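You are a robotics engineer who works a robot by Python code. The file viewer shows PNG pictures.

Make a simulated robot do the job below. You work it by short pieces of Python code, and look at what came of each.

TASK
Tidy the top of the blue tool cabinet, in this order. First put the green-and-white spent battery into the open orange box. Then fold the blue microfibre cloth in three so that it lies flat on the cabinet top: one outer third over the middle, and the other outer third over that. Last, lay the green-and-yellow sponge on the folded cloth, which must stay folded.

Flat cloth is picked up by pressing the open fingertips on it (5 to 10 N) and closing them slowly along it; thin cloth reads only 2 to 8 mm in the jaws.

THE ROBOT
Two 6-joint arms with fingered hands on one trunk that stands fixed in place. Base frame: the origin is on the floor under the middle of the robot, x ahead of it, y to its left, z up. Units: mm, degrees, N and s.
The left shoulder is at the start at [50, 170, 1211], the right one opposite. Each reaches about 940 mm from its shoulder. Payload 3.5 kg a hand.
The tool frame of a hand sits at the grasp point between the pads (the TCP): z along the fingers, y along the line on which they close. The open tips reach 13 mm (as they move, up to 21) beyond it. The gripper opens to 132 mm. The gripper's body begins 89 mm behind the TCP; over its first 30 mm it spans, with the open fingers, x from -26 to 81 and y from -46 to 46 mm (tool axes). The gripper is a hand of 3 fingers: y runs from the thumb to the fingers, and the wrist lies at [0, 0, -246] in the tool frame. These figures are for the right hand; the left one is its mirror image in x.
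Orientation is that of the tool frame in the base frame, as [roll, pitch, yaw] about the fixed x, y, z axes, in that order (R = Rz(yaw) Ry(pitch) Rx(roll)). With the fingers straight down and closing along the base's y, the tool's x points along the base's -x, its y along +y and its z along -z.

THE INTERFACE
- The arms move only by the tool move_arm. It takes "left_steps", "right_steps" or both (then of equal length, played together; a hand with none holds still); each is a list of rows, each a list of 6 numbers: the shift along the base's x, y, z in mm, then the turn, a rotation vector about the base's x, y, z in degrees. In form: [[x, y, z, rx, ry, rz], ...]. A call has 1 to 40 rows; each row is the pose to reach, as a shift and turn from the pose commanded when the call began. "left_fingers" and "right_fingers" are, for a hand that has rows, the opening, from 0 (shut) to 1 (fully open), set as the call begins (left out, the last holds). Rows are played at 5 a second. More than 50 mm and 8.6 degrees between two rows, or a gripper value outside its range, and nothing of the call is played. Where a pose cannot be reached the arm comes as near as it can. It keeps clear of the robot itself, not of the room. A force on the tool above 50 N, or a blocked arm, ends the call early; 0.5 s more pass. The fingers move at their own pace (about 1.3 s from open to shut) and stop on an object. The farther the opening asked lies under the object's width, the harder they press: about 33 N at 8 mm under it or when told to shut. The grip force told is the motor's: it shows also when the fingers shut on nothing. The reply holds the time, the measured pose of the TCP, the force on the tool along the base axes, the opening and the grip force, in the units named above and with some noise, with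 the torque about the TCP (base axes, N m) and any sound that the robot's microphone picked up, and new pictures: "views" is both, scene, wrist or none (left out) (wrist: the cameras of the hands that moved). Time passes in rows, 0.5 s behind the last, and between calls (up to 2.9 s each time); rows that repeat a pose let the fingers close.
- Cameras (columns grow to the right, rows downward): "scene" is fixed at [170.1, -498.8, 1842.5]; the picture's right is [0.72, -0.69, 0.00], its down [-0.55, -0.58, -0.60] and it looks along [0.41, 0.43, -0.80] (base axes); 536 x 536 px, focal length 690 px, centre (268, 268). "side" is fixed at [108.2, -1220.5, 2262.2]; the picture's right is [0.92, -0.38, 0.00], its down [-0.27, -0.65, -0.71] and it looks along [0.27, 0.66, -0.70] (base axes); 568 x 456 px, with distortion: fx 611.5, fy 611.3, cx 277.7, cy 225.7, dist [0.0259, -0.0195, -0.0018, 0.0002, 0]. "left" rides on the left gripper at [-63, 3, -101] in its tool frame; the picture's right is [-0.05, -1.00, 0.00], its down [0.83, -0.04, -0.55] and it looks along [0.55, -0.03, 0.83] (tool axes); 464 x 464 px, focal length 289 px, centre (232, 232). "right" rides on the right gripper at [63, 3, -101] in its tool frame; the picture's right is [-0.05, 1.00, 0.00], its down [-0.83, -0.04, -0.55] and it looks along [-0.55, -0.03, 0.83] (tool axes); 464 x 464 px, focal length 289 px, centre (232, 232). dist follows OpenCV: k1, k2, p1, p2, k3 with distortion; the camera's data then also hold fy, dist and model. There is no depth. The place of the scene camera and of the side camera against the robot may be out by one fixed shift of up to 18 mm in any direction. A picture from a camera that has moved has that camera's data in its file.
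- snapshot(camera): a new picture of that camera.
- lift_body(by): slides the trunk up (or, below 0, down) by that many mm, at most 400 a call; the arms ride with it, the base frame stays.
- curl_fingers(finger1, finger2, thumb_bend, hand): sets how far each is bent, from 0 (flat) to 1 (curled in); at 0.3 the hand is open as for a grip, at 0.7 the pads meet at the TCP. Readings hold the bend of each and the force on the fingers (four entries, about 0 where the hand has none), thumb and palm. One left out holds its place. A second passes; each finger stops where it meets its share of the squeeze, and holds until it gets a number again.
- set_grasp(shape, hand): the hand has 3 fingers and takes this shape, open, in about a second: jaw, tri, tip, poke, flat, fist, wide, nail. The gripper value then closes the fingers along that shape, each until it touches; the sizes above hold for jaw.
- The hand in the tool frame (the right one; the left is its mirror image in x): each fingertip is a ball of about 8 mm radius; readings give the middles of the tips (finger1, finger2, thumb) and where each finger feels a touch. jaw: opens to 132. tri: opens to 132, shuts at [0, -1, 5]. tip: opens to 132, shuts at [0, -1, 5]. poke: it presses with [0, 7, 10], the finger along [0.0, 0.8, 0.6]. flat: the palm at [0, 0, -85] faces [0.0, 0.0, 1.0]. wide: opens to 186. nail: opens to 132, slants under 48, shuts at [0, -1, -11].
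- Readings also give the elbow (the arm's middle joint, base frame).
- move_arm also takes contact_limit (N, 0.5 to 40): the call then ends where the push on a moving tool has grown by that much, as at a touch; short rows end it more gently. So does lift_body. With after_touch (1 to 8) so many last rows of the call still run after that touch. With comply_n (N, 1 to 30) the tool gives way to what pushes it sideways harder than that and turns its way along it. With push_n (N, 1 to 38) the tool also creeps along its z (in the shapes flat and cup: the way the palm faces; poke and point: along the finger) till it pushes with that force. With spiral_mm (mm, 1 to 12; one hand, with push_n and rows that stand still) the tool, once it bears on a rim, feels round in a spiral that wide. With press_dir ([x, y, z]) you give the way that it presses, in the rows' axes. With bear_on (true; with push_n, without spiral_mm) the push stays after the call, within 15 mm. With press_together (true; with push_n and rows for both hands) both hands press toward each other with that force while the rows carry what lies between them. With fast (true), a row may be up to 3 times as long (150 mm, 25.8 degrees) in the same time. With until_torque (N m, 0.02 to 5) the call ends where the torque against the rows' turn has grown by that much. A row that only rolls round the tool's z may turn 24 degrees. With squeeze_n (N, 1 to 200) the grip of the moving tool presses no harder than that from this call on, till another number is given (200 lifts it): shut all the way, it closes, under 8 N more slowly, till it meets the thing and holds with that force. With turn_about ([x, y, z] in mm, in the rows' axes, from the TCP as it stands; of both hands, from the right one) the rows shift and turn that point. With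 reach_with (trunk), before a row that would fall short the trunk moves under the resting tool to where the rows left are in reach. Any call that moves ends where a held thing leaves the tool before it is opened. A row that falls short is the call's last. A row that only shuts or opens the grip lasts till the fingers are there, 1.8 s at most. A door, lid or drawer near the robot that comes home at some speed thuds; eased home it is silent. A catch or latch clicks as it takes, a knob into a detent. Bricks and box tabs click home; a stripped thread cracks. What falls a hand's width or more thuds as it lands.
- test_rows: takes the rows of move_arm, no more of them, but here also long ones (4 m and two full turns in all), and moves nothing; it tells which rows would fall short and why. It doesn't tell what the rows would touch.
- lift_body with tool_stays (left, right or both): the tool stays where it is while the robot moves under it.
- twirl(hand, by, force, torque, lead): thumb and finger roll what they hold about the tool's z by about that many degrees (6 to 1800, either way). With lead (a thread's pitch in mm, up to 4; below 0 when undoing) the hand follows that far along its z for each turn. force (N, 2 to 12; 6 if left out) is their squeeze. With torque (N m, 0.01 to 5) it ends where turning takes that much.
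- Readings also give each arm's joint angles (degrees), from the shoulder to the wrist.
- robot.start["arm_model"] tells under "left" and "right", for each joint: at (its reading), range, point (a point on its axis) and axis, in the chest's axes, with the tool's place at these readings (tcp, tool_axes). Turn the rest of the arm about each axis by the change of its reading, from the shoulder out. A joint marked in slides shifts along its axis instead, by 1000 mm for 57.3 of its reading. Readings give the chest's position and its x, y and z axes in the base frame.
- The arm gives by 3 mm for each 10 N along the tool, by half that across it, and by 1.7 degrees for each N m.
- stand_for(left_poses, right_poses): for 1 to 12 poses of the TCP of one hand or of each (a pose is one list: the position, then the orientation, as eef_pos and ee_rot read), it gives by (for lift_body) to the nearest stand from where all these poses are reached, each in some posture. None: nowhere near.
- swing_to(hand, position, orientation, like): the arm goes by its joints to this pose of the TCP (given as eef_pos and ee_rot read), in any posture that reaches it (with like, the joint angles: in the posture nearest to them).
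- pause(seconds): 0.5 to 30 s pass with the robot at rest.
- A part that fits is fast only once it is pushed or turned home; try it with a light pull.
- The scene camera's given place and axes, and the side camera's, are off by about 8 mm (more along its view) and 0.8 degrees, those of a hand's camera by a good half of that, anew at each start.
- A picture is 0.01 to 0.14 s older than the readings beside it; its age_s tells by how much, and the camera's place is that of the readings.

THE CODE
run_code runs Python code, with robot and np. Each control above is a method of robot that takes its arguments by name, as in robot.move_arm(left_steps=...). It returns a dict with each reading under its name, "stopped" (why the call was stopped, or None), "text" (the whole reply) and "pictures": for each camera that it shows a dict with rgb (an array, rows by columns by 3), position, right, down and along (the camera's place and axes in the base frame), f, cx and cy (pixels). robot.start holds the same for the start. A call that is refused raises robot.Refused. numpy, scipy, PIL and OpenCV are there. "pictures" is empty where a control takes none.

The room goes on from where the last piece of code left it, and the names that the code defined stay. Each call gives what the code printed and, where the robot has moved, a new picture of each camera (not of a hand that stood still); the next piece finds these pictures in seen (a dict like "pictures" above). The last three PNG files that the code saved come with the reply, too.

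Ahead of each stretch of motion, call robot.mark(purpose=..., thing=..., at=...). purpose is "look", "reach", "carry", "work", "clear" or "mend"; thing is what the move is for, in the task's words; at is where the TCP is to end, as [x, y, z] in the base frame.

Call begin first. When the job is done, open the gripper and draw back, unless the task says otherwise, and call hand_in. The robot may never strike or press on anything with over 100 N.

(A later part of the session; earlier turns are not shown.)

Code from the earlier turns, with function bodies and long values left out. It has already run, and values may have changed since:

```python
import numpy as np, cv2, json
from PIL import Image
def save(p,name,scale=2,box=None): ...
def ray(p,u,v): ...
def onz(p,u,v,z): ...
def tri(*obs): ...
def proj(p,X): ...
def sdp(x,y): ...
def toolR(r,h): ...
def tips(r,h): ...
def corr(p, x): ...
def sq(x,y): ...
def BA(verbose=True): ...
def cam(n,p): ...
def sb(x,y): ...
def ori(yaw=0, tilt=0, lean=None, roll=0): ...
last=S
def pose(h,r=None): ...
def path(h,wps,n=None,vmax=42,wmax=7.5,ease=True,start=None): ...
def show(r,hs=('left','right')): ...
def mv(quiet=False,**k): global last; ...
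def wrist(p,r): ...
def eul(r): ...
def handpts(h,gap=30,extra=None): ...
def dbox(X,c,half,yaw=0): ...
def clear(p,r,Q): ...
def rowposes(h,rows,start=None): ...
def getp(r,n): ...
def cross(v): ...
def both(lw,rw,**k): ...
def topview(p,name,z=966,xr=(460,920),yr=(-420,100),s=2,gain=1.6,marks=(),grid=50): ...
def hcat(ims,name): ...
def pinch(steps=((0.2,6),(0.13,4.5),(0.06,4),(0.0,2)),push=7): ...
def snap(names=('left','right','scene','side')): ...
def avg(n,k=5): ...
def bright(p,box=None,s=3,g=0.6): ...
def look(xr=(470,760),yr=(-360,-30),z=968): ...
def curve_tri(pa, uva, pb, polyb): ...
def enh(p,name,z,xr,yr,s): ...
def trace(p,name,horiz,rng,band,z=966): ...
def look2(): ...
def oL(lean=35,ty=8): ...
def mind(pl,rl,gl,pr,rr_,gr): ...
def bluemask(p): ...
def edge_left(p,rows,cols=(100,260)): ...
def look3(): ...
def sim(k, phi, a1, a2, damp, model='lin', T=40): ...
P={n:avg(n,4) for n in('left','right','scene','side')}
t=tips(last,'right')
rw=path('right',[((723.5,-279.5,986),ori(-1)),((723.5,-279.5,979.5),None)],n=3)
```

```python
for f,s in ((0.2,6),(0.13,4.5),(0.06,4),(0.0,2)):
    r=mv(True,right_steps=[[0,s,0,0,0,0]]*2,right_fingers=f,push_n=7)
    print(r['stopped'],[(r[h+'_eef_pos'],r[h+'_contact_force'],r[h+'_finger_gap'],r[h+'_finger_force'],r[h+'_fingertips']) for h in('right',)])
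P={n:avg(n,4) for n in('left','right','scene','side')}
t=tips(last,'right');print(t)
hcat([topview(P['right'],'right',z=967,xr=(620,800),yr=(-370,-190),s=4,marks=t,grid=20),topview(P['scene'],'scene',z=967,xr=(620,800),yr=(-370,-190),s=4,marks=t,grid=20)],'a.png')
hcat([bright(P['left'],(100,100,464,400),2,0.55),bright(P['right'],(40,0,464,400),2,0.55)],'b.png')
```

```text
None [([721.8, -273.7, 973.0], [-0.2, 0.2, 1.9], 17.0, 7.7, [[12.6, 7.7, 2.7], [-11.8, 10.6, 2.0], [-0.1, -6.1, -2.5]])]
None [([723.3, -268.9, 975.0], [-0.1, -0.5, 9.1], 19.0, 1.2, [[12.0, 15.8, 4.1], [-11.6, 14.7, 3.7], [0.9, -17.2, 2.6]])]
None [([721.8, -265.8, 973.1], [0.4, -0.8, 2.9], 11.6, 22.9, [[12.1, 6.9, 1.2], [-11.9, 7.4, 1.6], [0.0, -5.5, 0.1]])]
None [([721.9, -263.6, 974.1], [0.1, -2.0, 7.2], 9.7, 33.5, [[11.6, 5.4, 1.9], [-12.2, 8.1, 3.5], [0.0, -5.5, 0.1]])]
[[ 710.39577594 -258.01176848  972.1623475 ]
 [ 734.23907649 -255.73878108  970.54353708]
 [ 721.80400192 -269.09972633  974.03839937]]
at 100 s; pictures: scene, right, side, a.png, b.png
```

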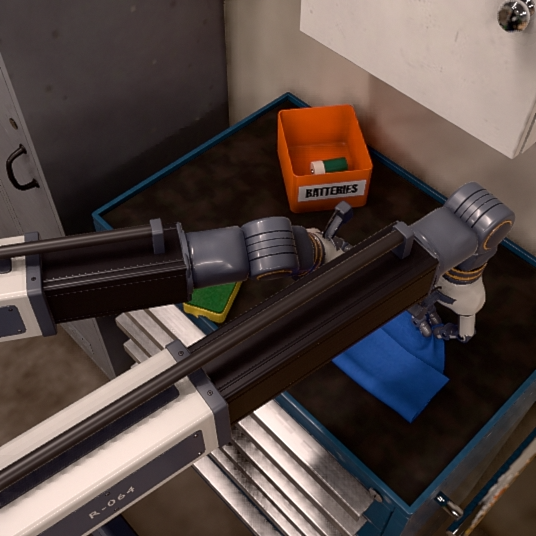

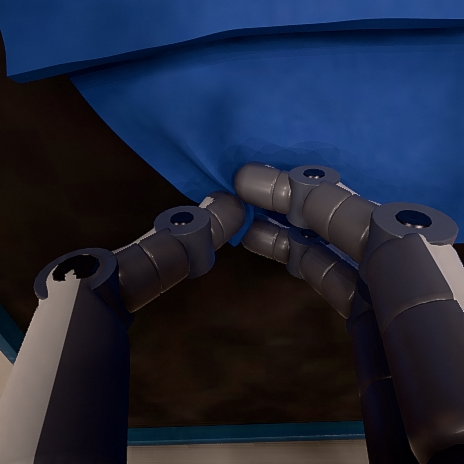

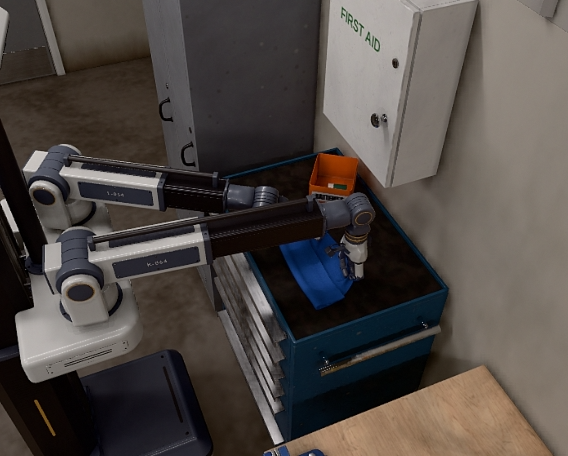

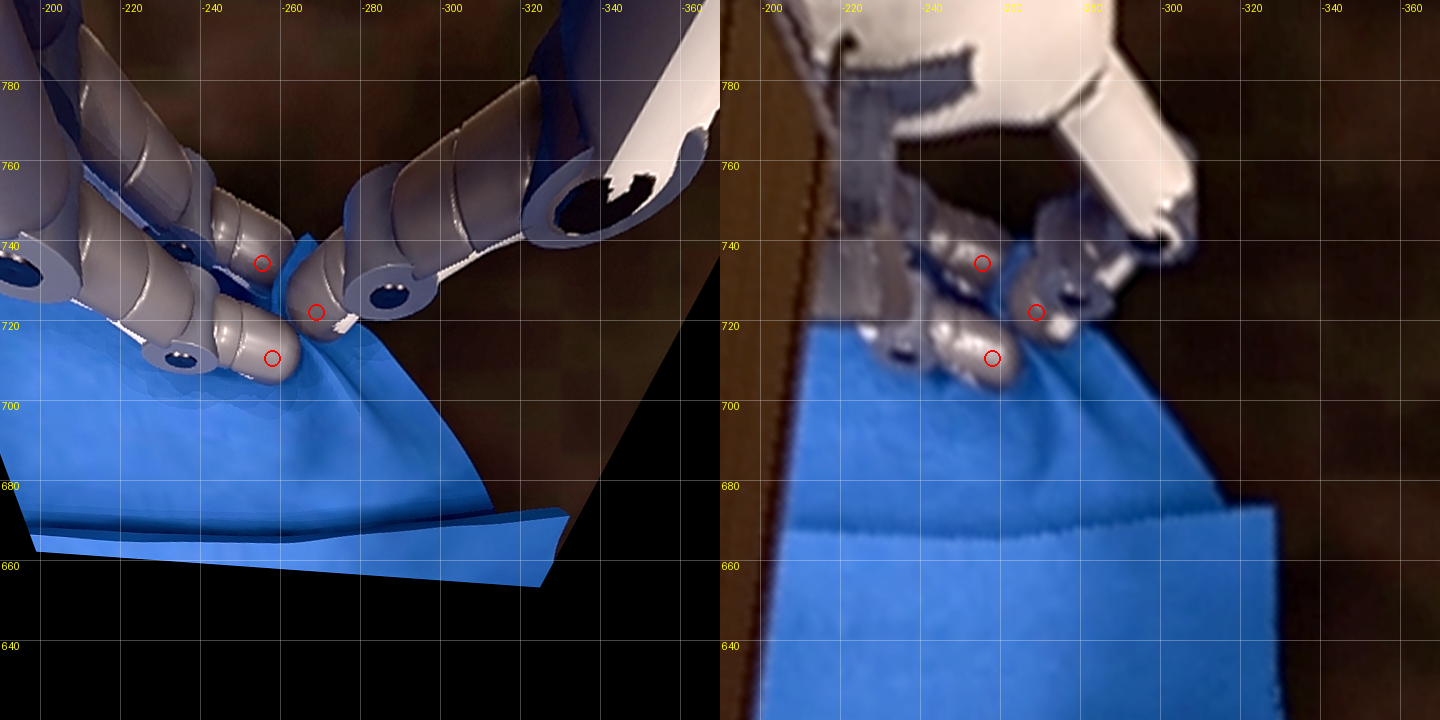

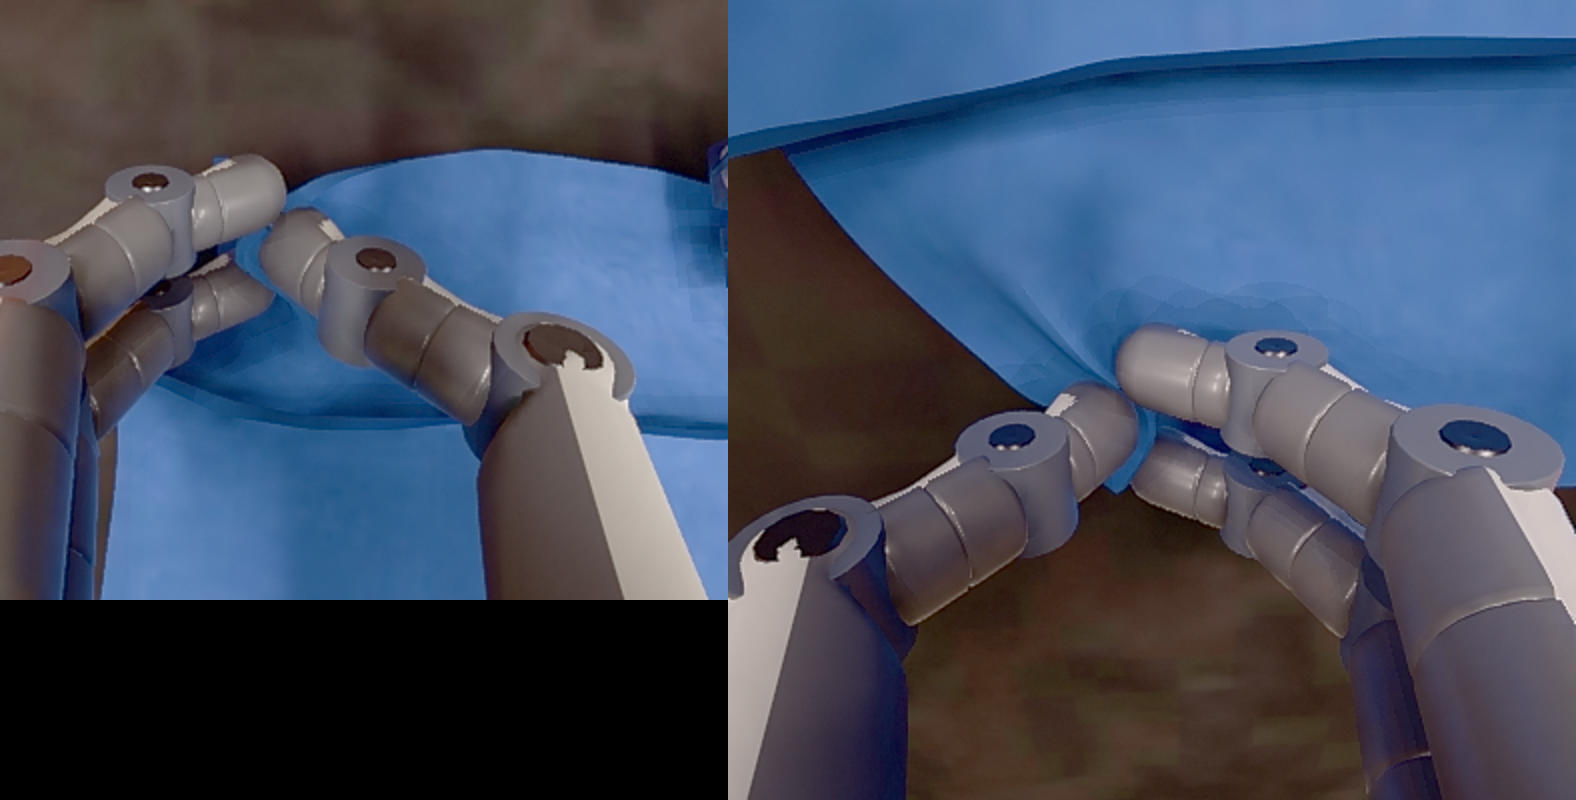

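```python
robot.mark(purpose="work",thing="blue microfibre cloth",at=[692,-279,1006])
rw=path('right',[((716,-268,988),ori(-1,12,-1)),((692,-278,1006),ori(-2,42,-2))],vmax=12,wmax=6)
print(len(rw),robot.test_rows(right_steps=rw)['text'])
r=mv(right_steps=rw)
P=look3()
```

```text
8 every row is in reach
right fingertips at the last pose, as now bent (base frame): [[685.0, -271.0, 993.0], [704.0, -270.0, 1008.0], [692.0, -284.0, 1003.0]]
t 102.5 stopped: None
right {'eef_pos': [692.7, -276.3, 1003.2], 'ee_rot': [-180.0, 41.9, 178.1], 'contact_force': [0.1, -0.1, 0.6], 'wrist_torque': [0.0, 0.0, -0.02], 'finger_gap': 9.0, 'finger_force': 33.5, 'bend': [0.72, 0.71, 0.69], 'finger forces': [0.0, 0.0, 0.0, 0.0, 0.1, 0.1], 'fingertips': [[11.6, 5.4, 1.9], [-12.2, 8.1, 3.5], [0.0, -5.5, 0.1]], 'joint angles': [12.0, 87.2, 0.0, 3.9, 9.3, -46.1, -104.0]}
at 102 s; pictures: scene, right, side, a.png, b.png, c.png
```

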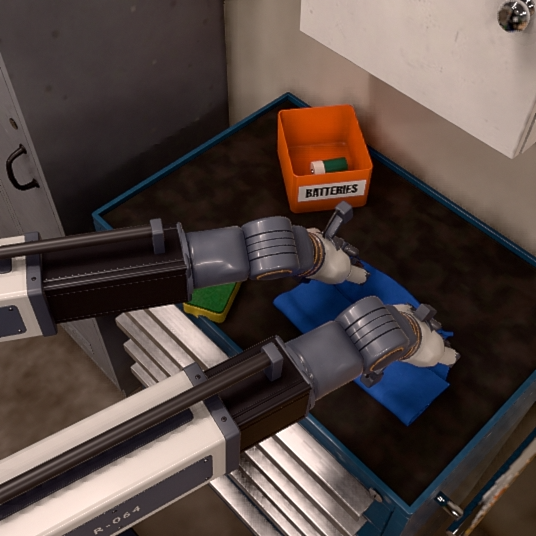

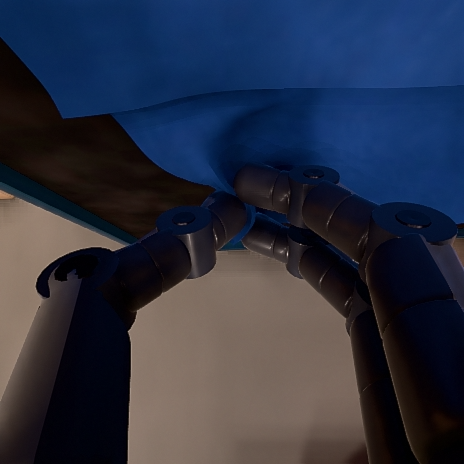

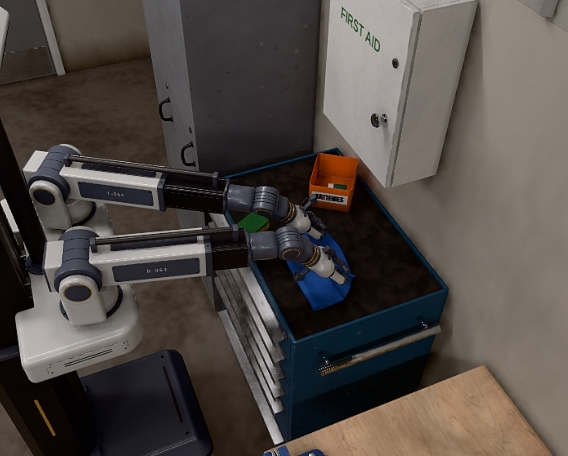

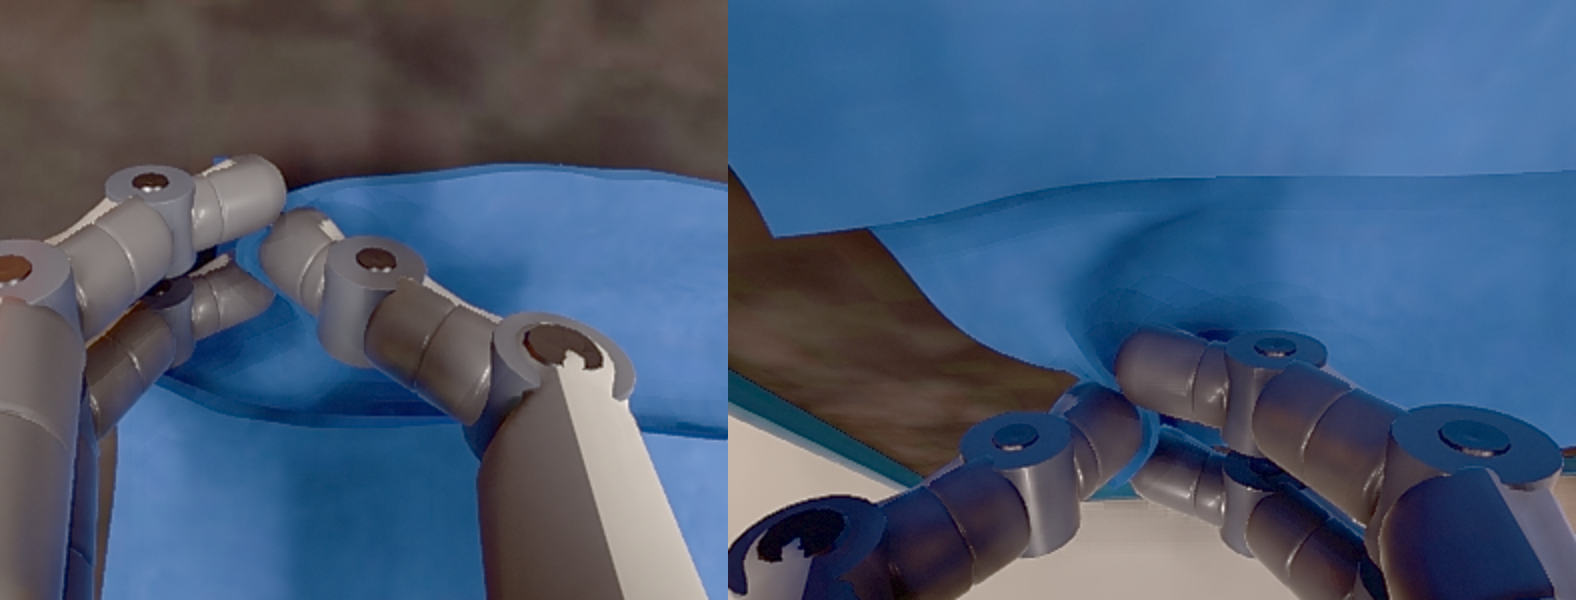

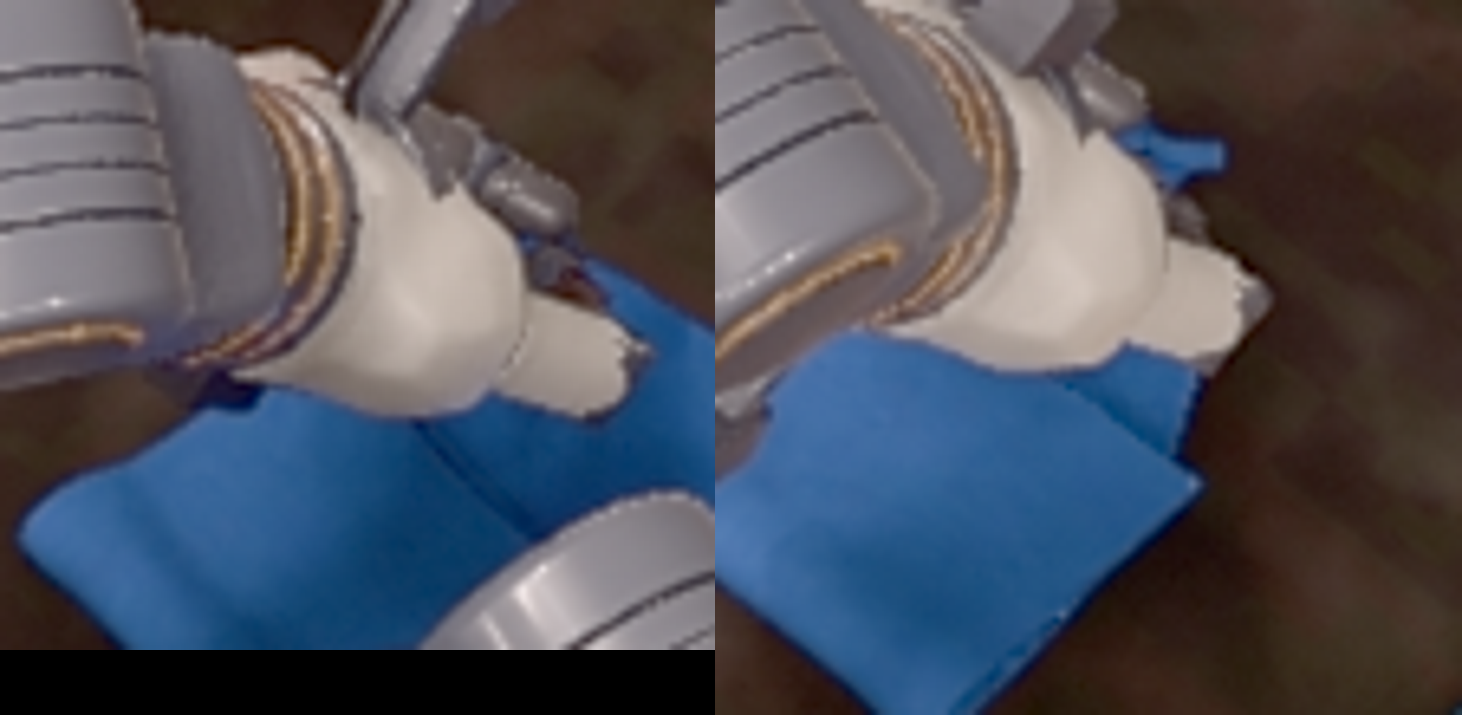

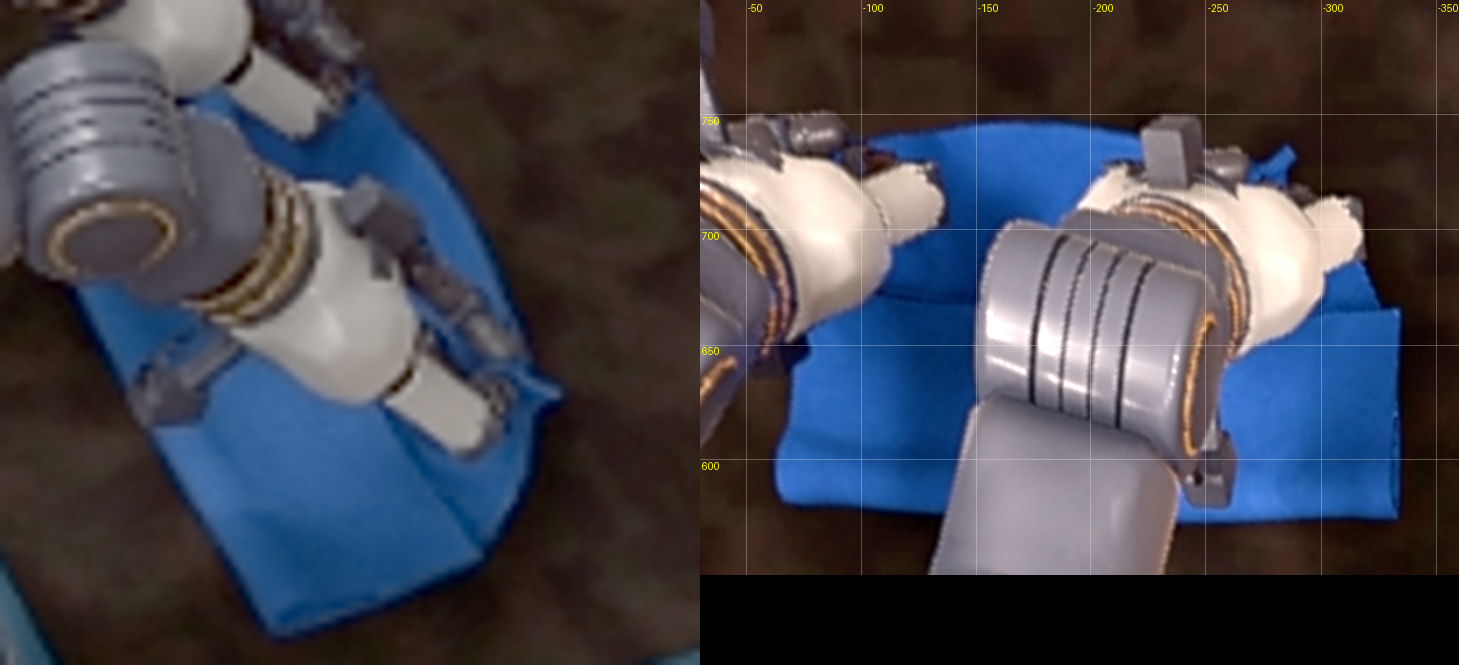

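```python
robot.mark(purpose="work",thing="blue microfibre cloth",at=[675,-193,1012])
lw,rw=both([((692,-108,1011),ori(-1,50,-1)),((678,-106,1012),ori(-1,55,-1))],[((683,-278,1009),ori(-2,46,-2)),((671,-279,1011),ori(-2,50,0))],vmax=9,wmax=4)
print(len(rw),robot.test_rows(left_steps=lw,right_steps=rw)['text'])
r=mv(left_steps=lw,right_steps=rw)
P=look3()
```

```text
4 every row is in reach
left fingertips at the last pose, as now bent (base frame): [[687.0, -99.0, 1020.0], [673.0, -99.0, 1001.0], [677.0, -111.0, 1012.0]]
right fingertips at the last pose, as now bent (base frame): [[665.0, -274.0, 1000.0], [681.0, -273.0, 1018.0], [671.0, -286.0, 1010.0]]
t 103.7 stopped: None
left {'eef_pos': [677.5, -107.1, 1012.7], 'ee_rot': [-179.4, 54.9, 178.9], 'contact_force': [0.2, -0.6, 0.1], 'wrist_torque': [-0.01, 0.03, 0.0], 'finger_gap': 6.2, 'finger_force': 33.0, 'bend': [0.71, 0.71, 0.7], 'finger forces': [0.0, 0.0, 0.1, 0.0, 0.1, 0.1], 'fingertips': [[-13.1, 6.9, 2.8], [12.4, 7.2, 3.2], [1.0, -5.1, -0.5]], 'joint angles': [-32.4, 83.6, 0.0, 5.0, -40.1, -40.3, 142.0]}
right {'eef_pos': [669.8, -281.0, 1009.9], 'ee_rot': [177.5, 50.2, 177.0], 'contact_force': [0.5, 0.5, 0.1], 'wrist_torque': [0.01, -0.01, 0.0], 'finger_gap': 9.0, 'finger_force': 32.8, 'bend': [0.72, 0.71, 0.69], 'finger forces': [0.0, 0.0, 0.1, 0.0, 0.1, 0.0], 'fingertips': [[11.6, 5.4, 1.9], [-12.2, 8.1, 3.5], [0.0, -5.5, 0.1]], 'joint angles': [14.4, 84.6, 0.0, 1.5, 18.9, -36.8, -112.8]}
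at 104 s; pictures: scene, right, left, side, a.png, b.png, c.png
```

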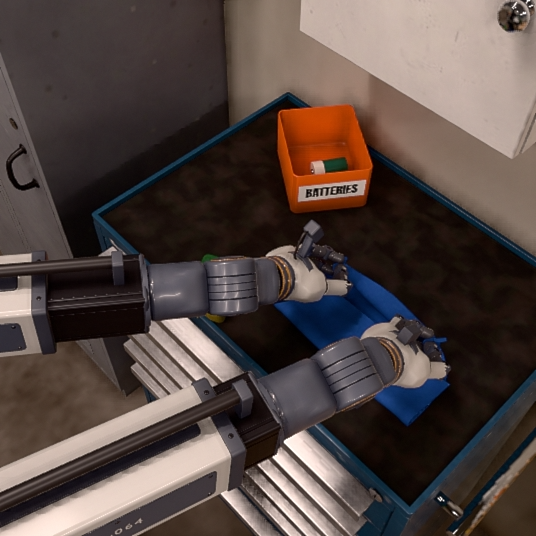

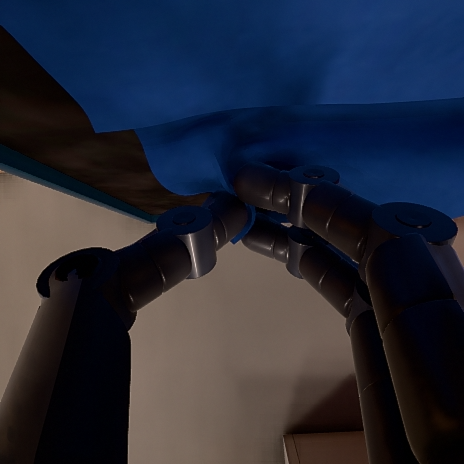

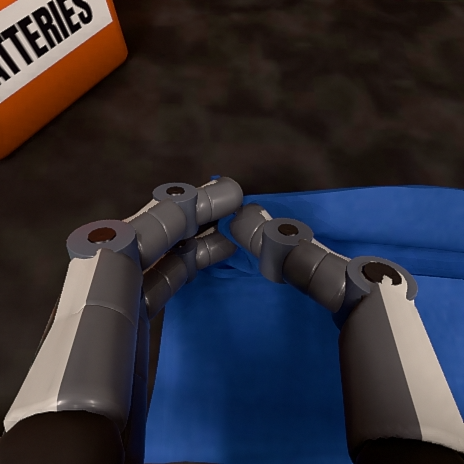

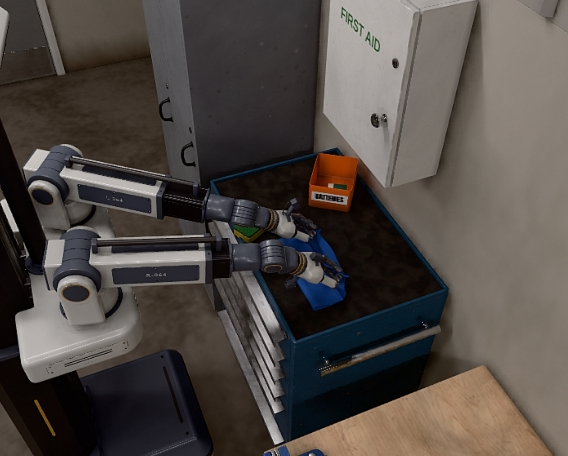

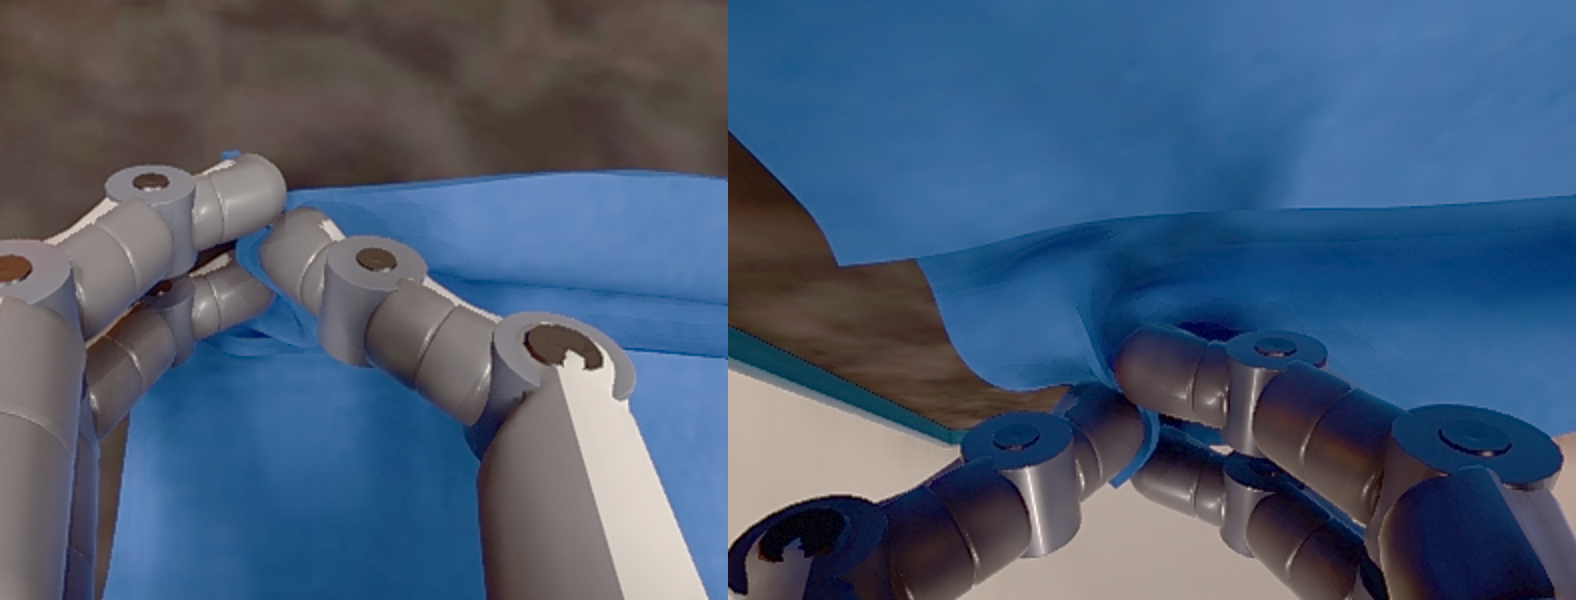

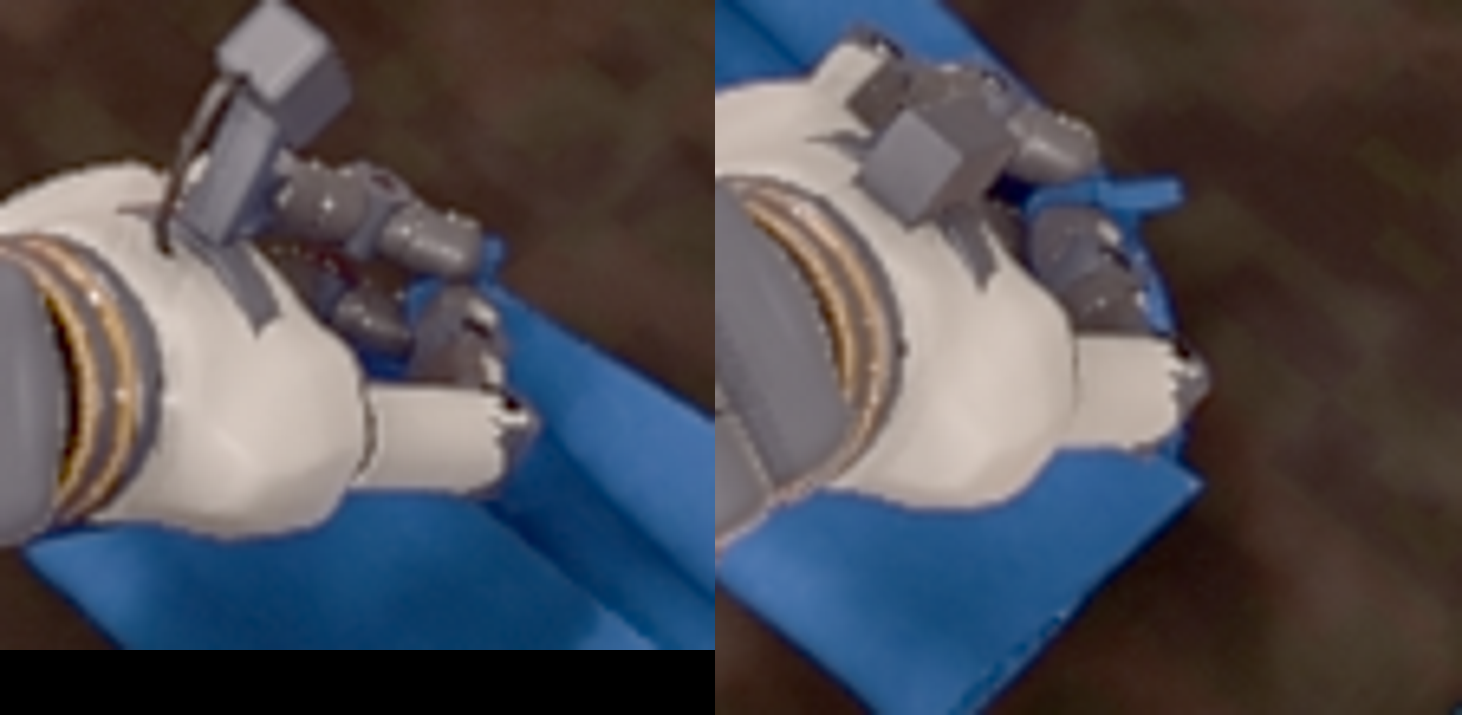

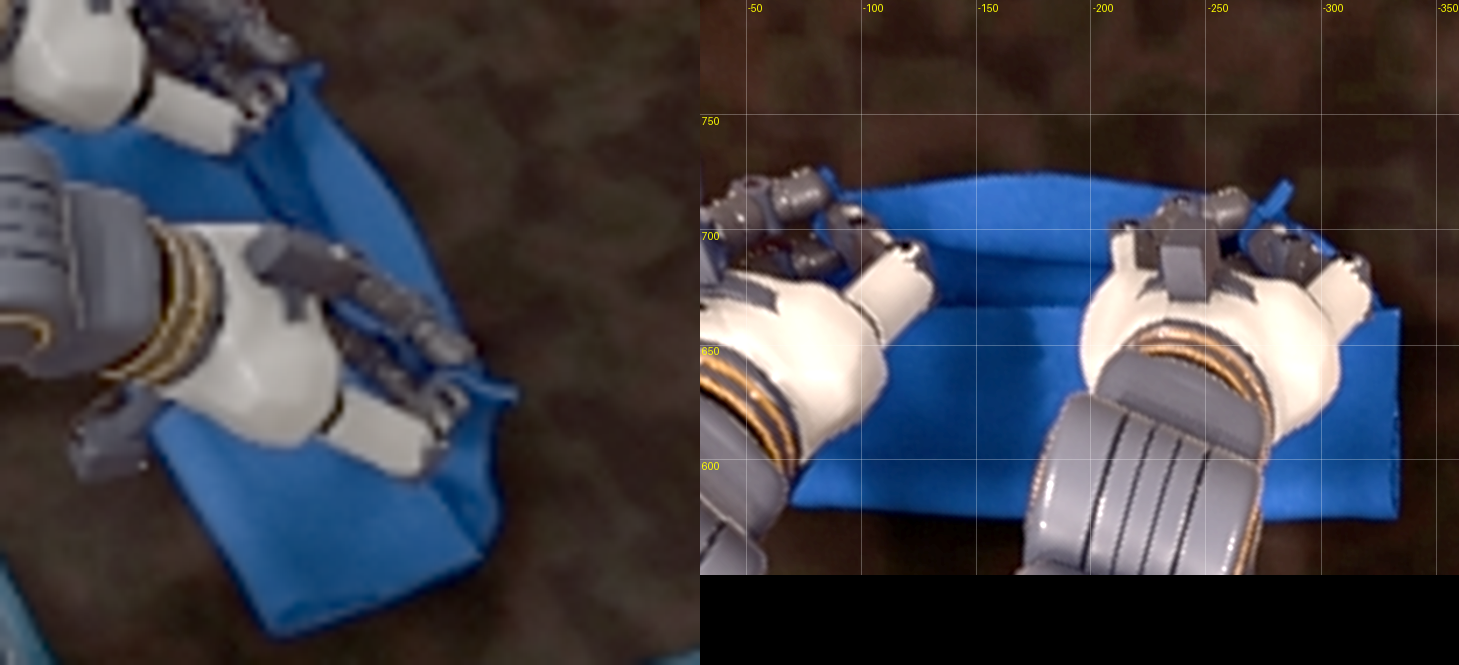

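```python
robot.mark(purpose="work",thing="blue microfibre cloth",at=[653,-193,1004])
lw,rw=both([((666,-106,1010),ori(-1,58,-1)),((656,-106,1004),ori(-1,60,-1))],[((660,-280,1008),ori(2,51,2)),((651,-280,1003),ori(6,52,6))],vmax=8,wmax=4)
t=robot.test_rows(left_steps=lw,right_steps=rw);print(len(rw),t['text'])
```

```text
4 every row is in reach
left fingertips at the last pose, as now bent (base frame): [[665.0, -98.0, 1012.0], [653.0, -97.0, 992.0], [656.0, -109.0, 1003.0]]
right fingertips at the last pose, as now bent (base frame): [[646.0, -274.0, 993.0], [661.0, -270.0, 1011.0], [653.0, -285.0, 1003.0]]
at 104 s; pictures: scene, side
```

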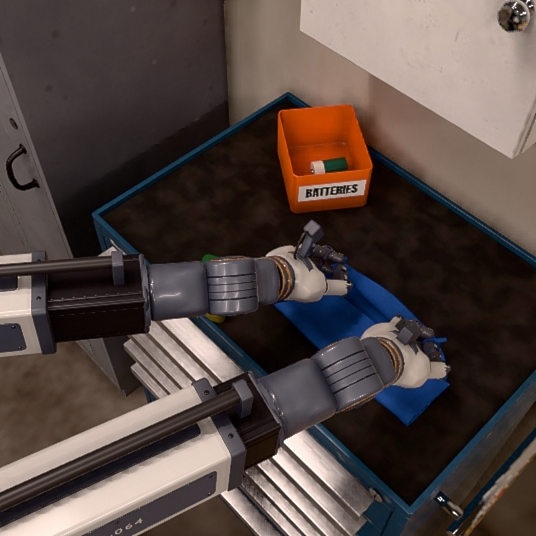

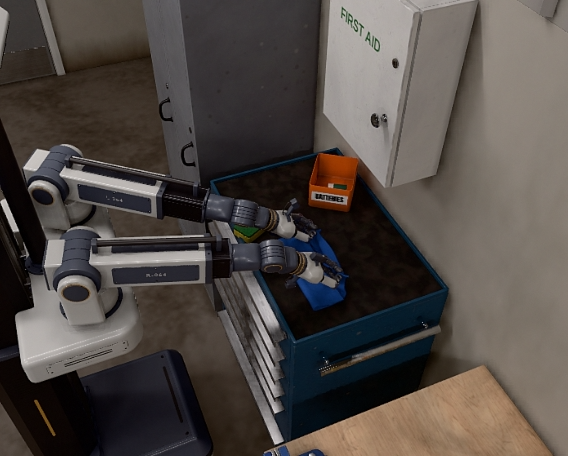

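```python
for h,rows in(('left',lw),('right',rw)):
    print(h,[clear(p,r_,handpts(h,8)) for p,r_ in rowposes(h,rows)][-1])
r=mv(left_steps=lw,right_steps=rw)
P=look3()
```

```text
left {'fa': 224, 'box': 142, 'z': 980}
right {'fa': 266, 'box': 287, 'z': 979}
t 104.9 stopped: None
left {'eef_pos': [656.9, -103.9, 1003.3], 'ee_rot': [179.8, 59.8, 179.1], 'contact_force': [0.0, -0.7, 0.5], 'wrist_torque': [-0.02, 0.04, -0.01], 'finger_gap': 6.2, 'finger_force': 32.5, 'bend': [0.71, 0.71, 0.7], 'finger forces': [0.1, 0.0, 0.1, 0.0, 0.0, 0.0], 'fingertips': [[-13.1, 6.9, 2.8], [12.4, 7.2, 3.2], [1.0, -5.1, -0.5]], 'joint angles': [-34.7, 80.1, 0.0, 3.7, -52.4, -37.6, 154.4]}
right {'eef_pos': [652.6, -278.9, 1003.3], 'ee_rot': [179.9, 52.1, -174.1], 'contact_force': [1.5, 1.1, -0.3], 'wrist_torque': [0.02, 0.03, 0.02], 'finger_gap': 8.9, 'finger_force': 33.1, 'bend': [0.72, 0.71, 0.69], 'finger forces': [0.1, 0.1, 0.0, 0.1, 0.0, 0.0], 'fingertips': [[11.6, 5.4, 1.9], [-12.2, 8.1, 3.5], [0.0, -5.5, 0.1]], 'joint angles': [17.5, 82.7, 0.0, 0.7, 31.3, -37.3, -130.7]}
at 105 s; pictures: scene, right, left, side, a.png, b.png, c.png
```

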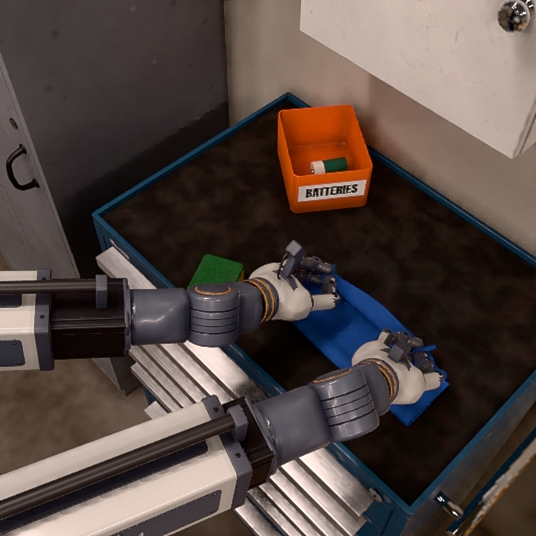

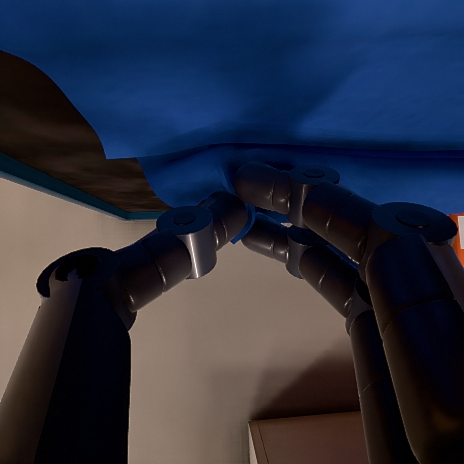

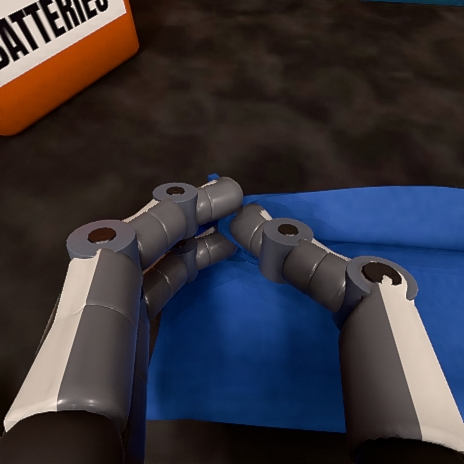

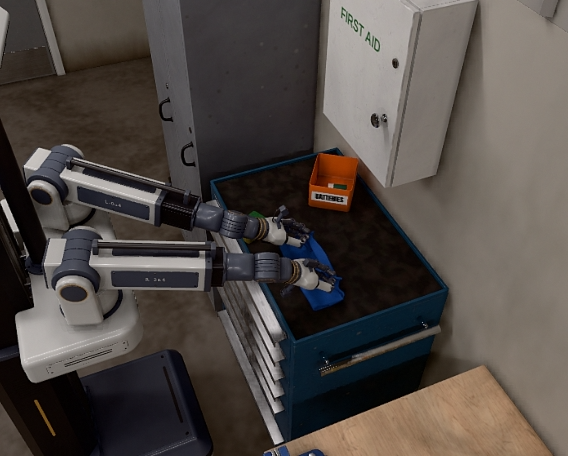

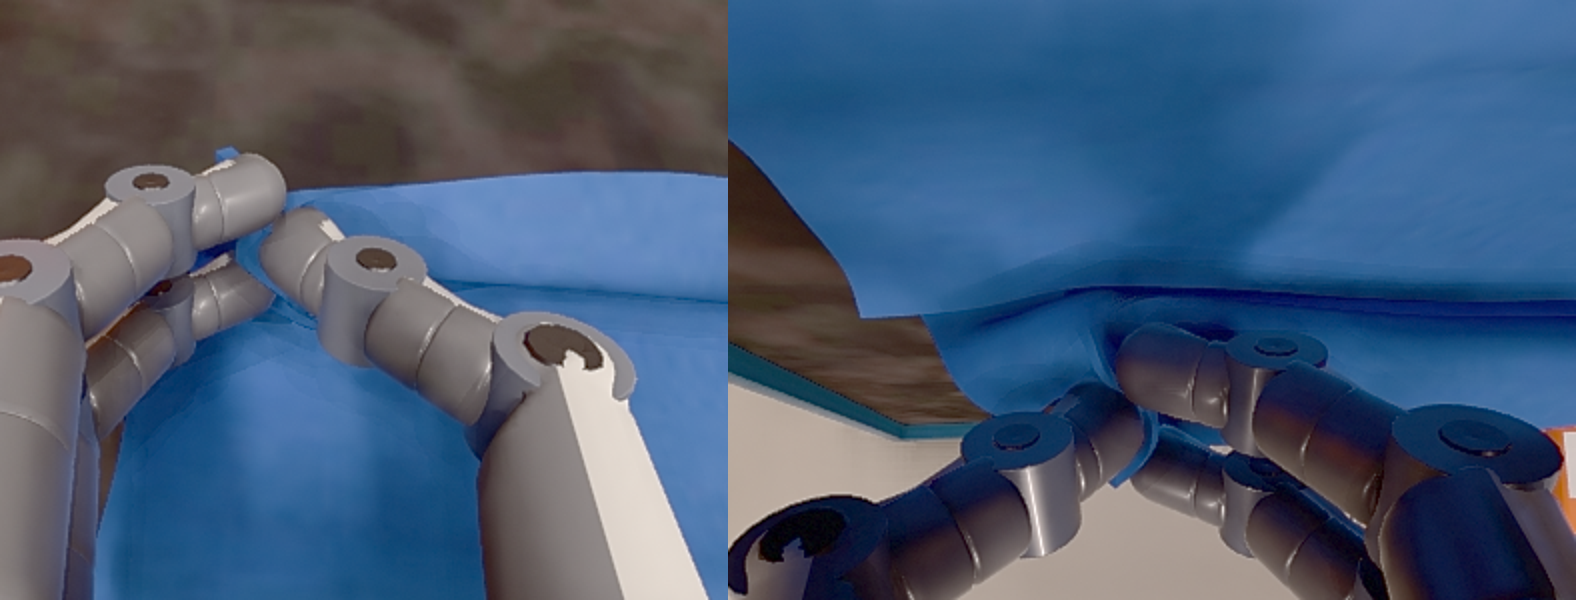

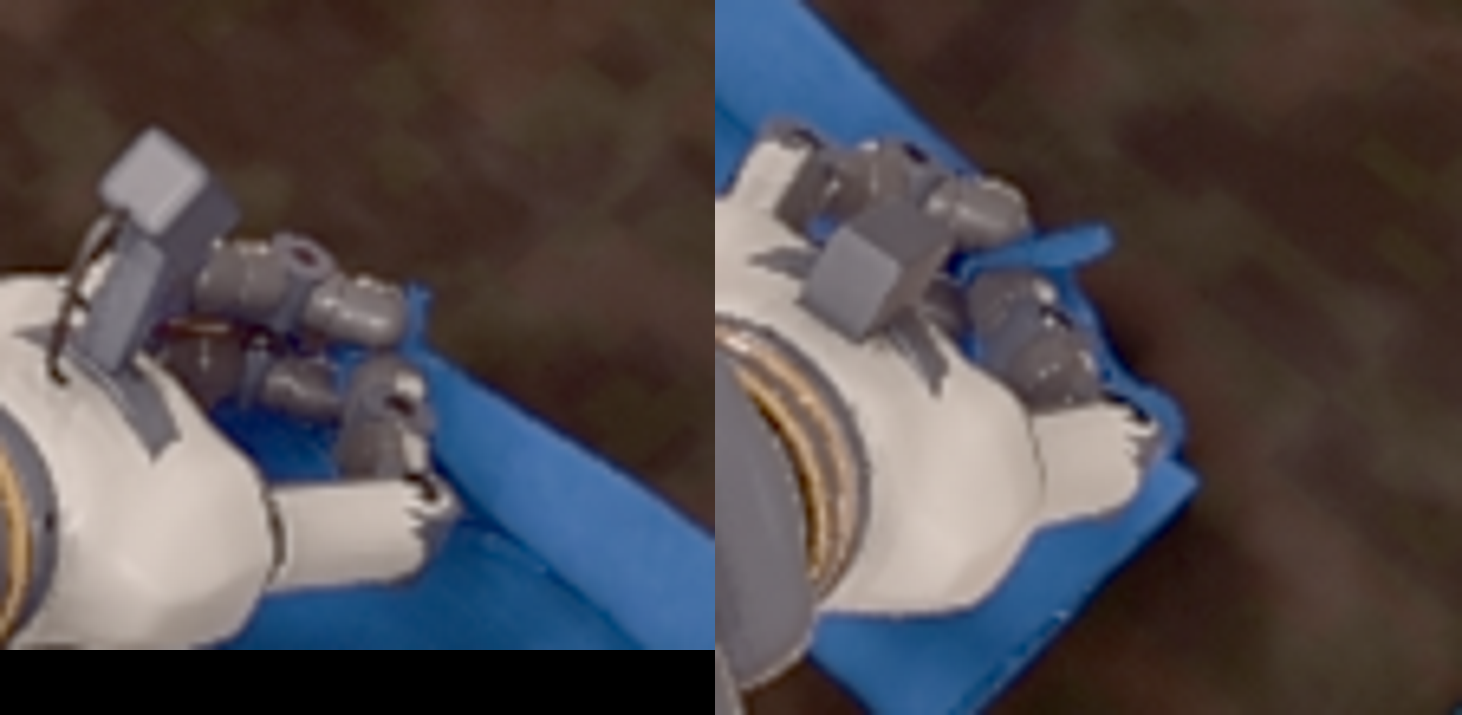

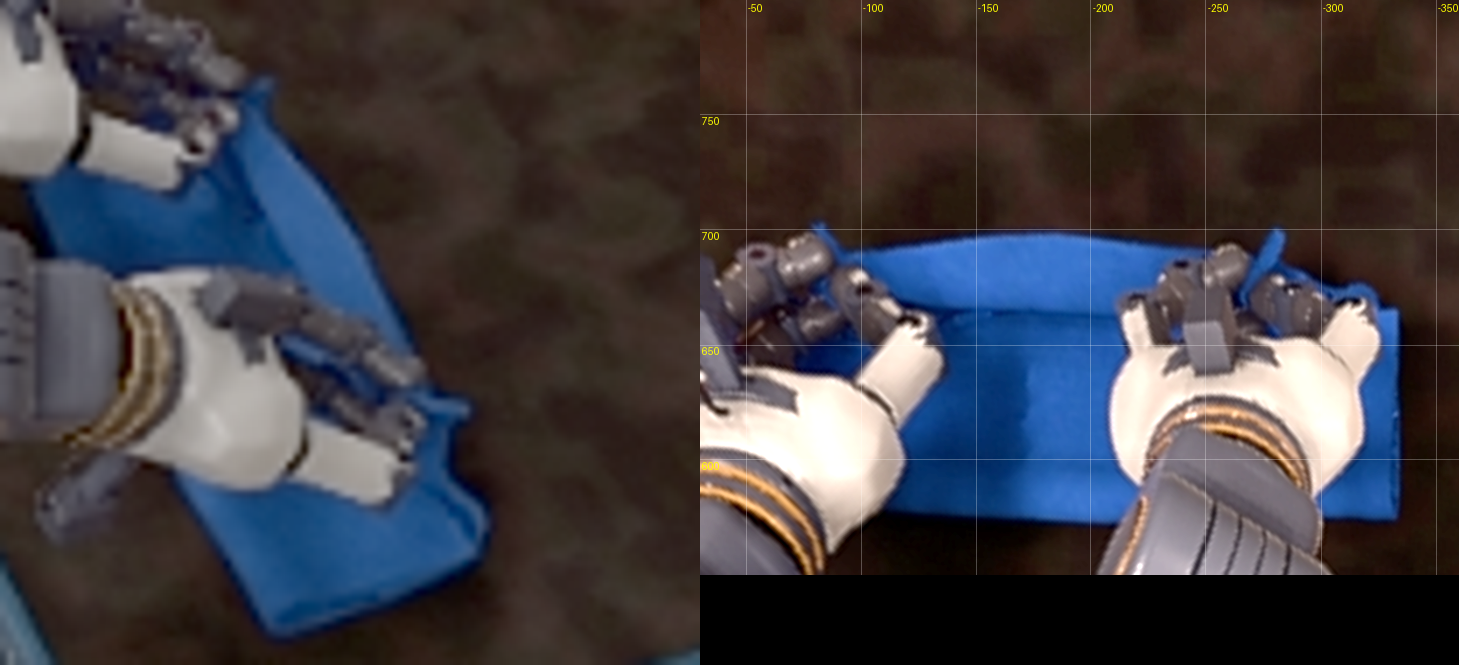

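```python
P={n:avg(n,10) for n in('left','right','scene','side')}
def crop(p,box,s,lo,hi,ch=2):
    a=np.asarray(p['rgb'],float)[box[1]:box[3],box[0]:box[2],ch]
    a=np.clip((a-lo)/(hi-lo),0,1)*255
    return Image.fromarray(a.astype(np.uint8)).resize(((box[2]-box[0])*s,(box[3]-box[1])*s),Image.BICUBIC).convert('RGB')
hcat([crop(P['left'],(130,160,464,400),4,30,160)],'a.png')
hcat([crop(P['right'],(60,80,464,260),4,10,110)],'b.png')
hcat([crop(P['scene'],(300,260,460,430),6,40,190)],'c.png')
```

```text
at 105 s; pictures: a.png, b.png, c.png
```

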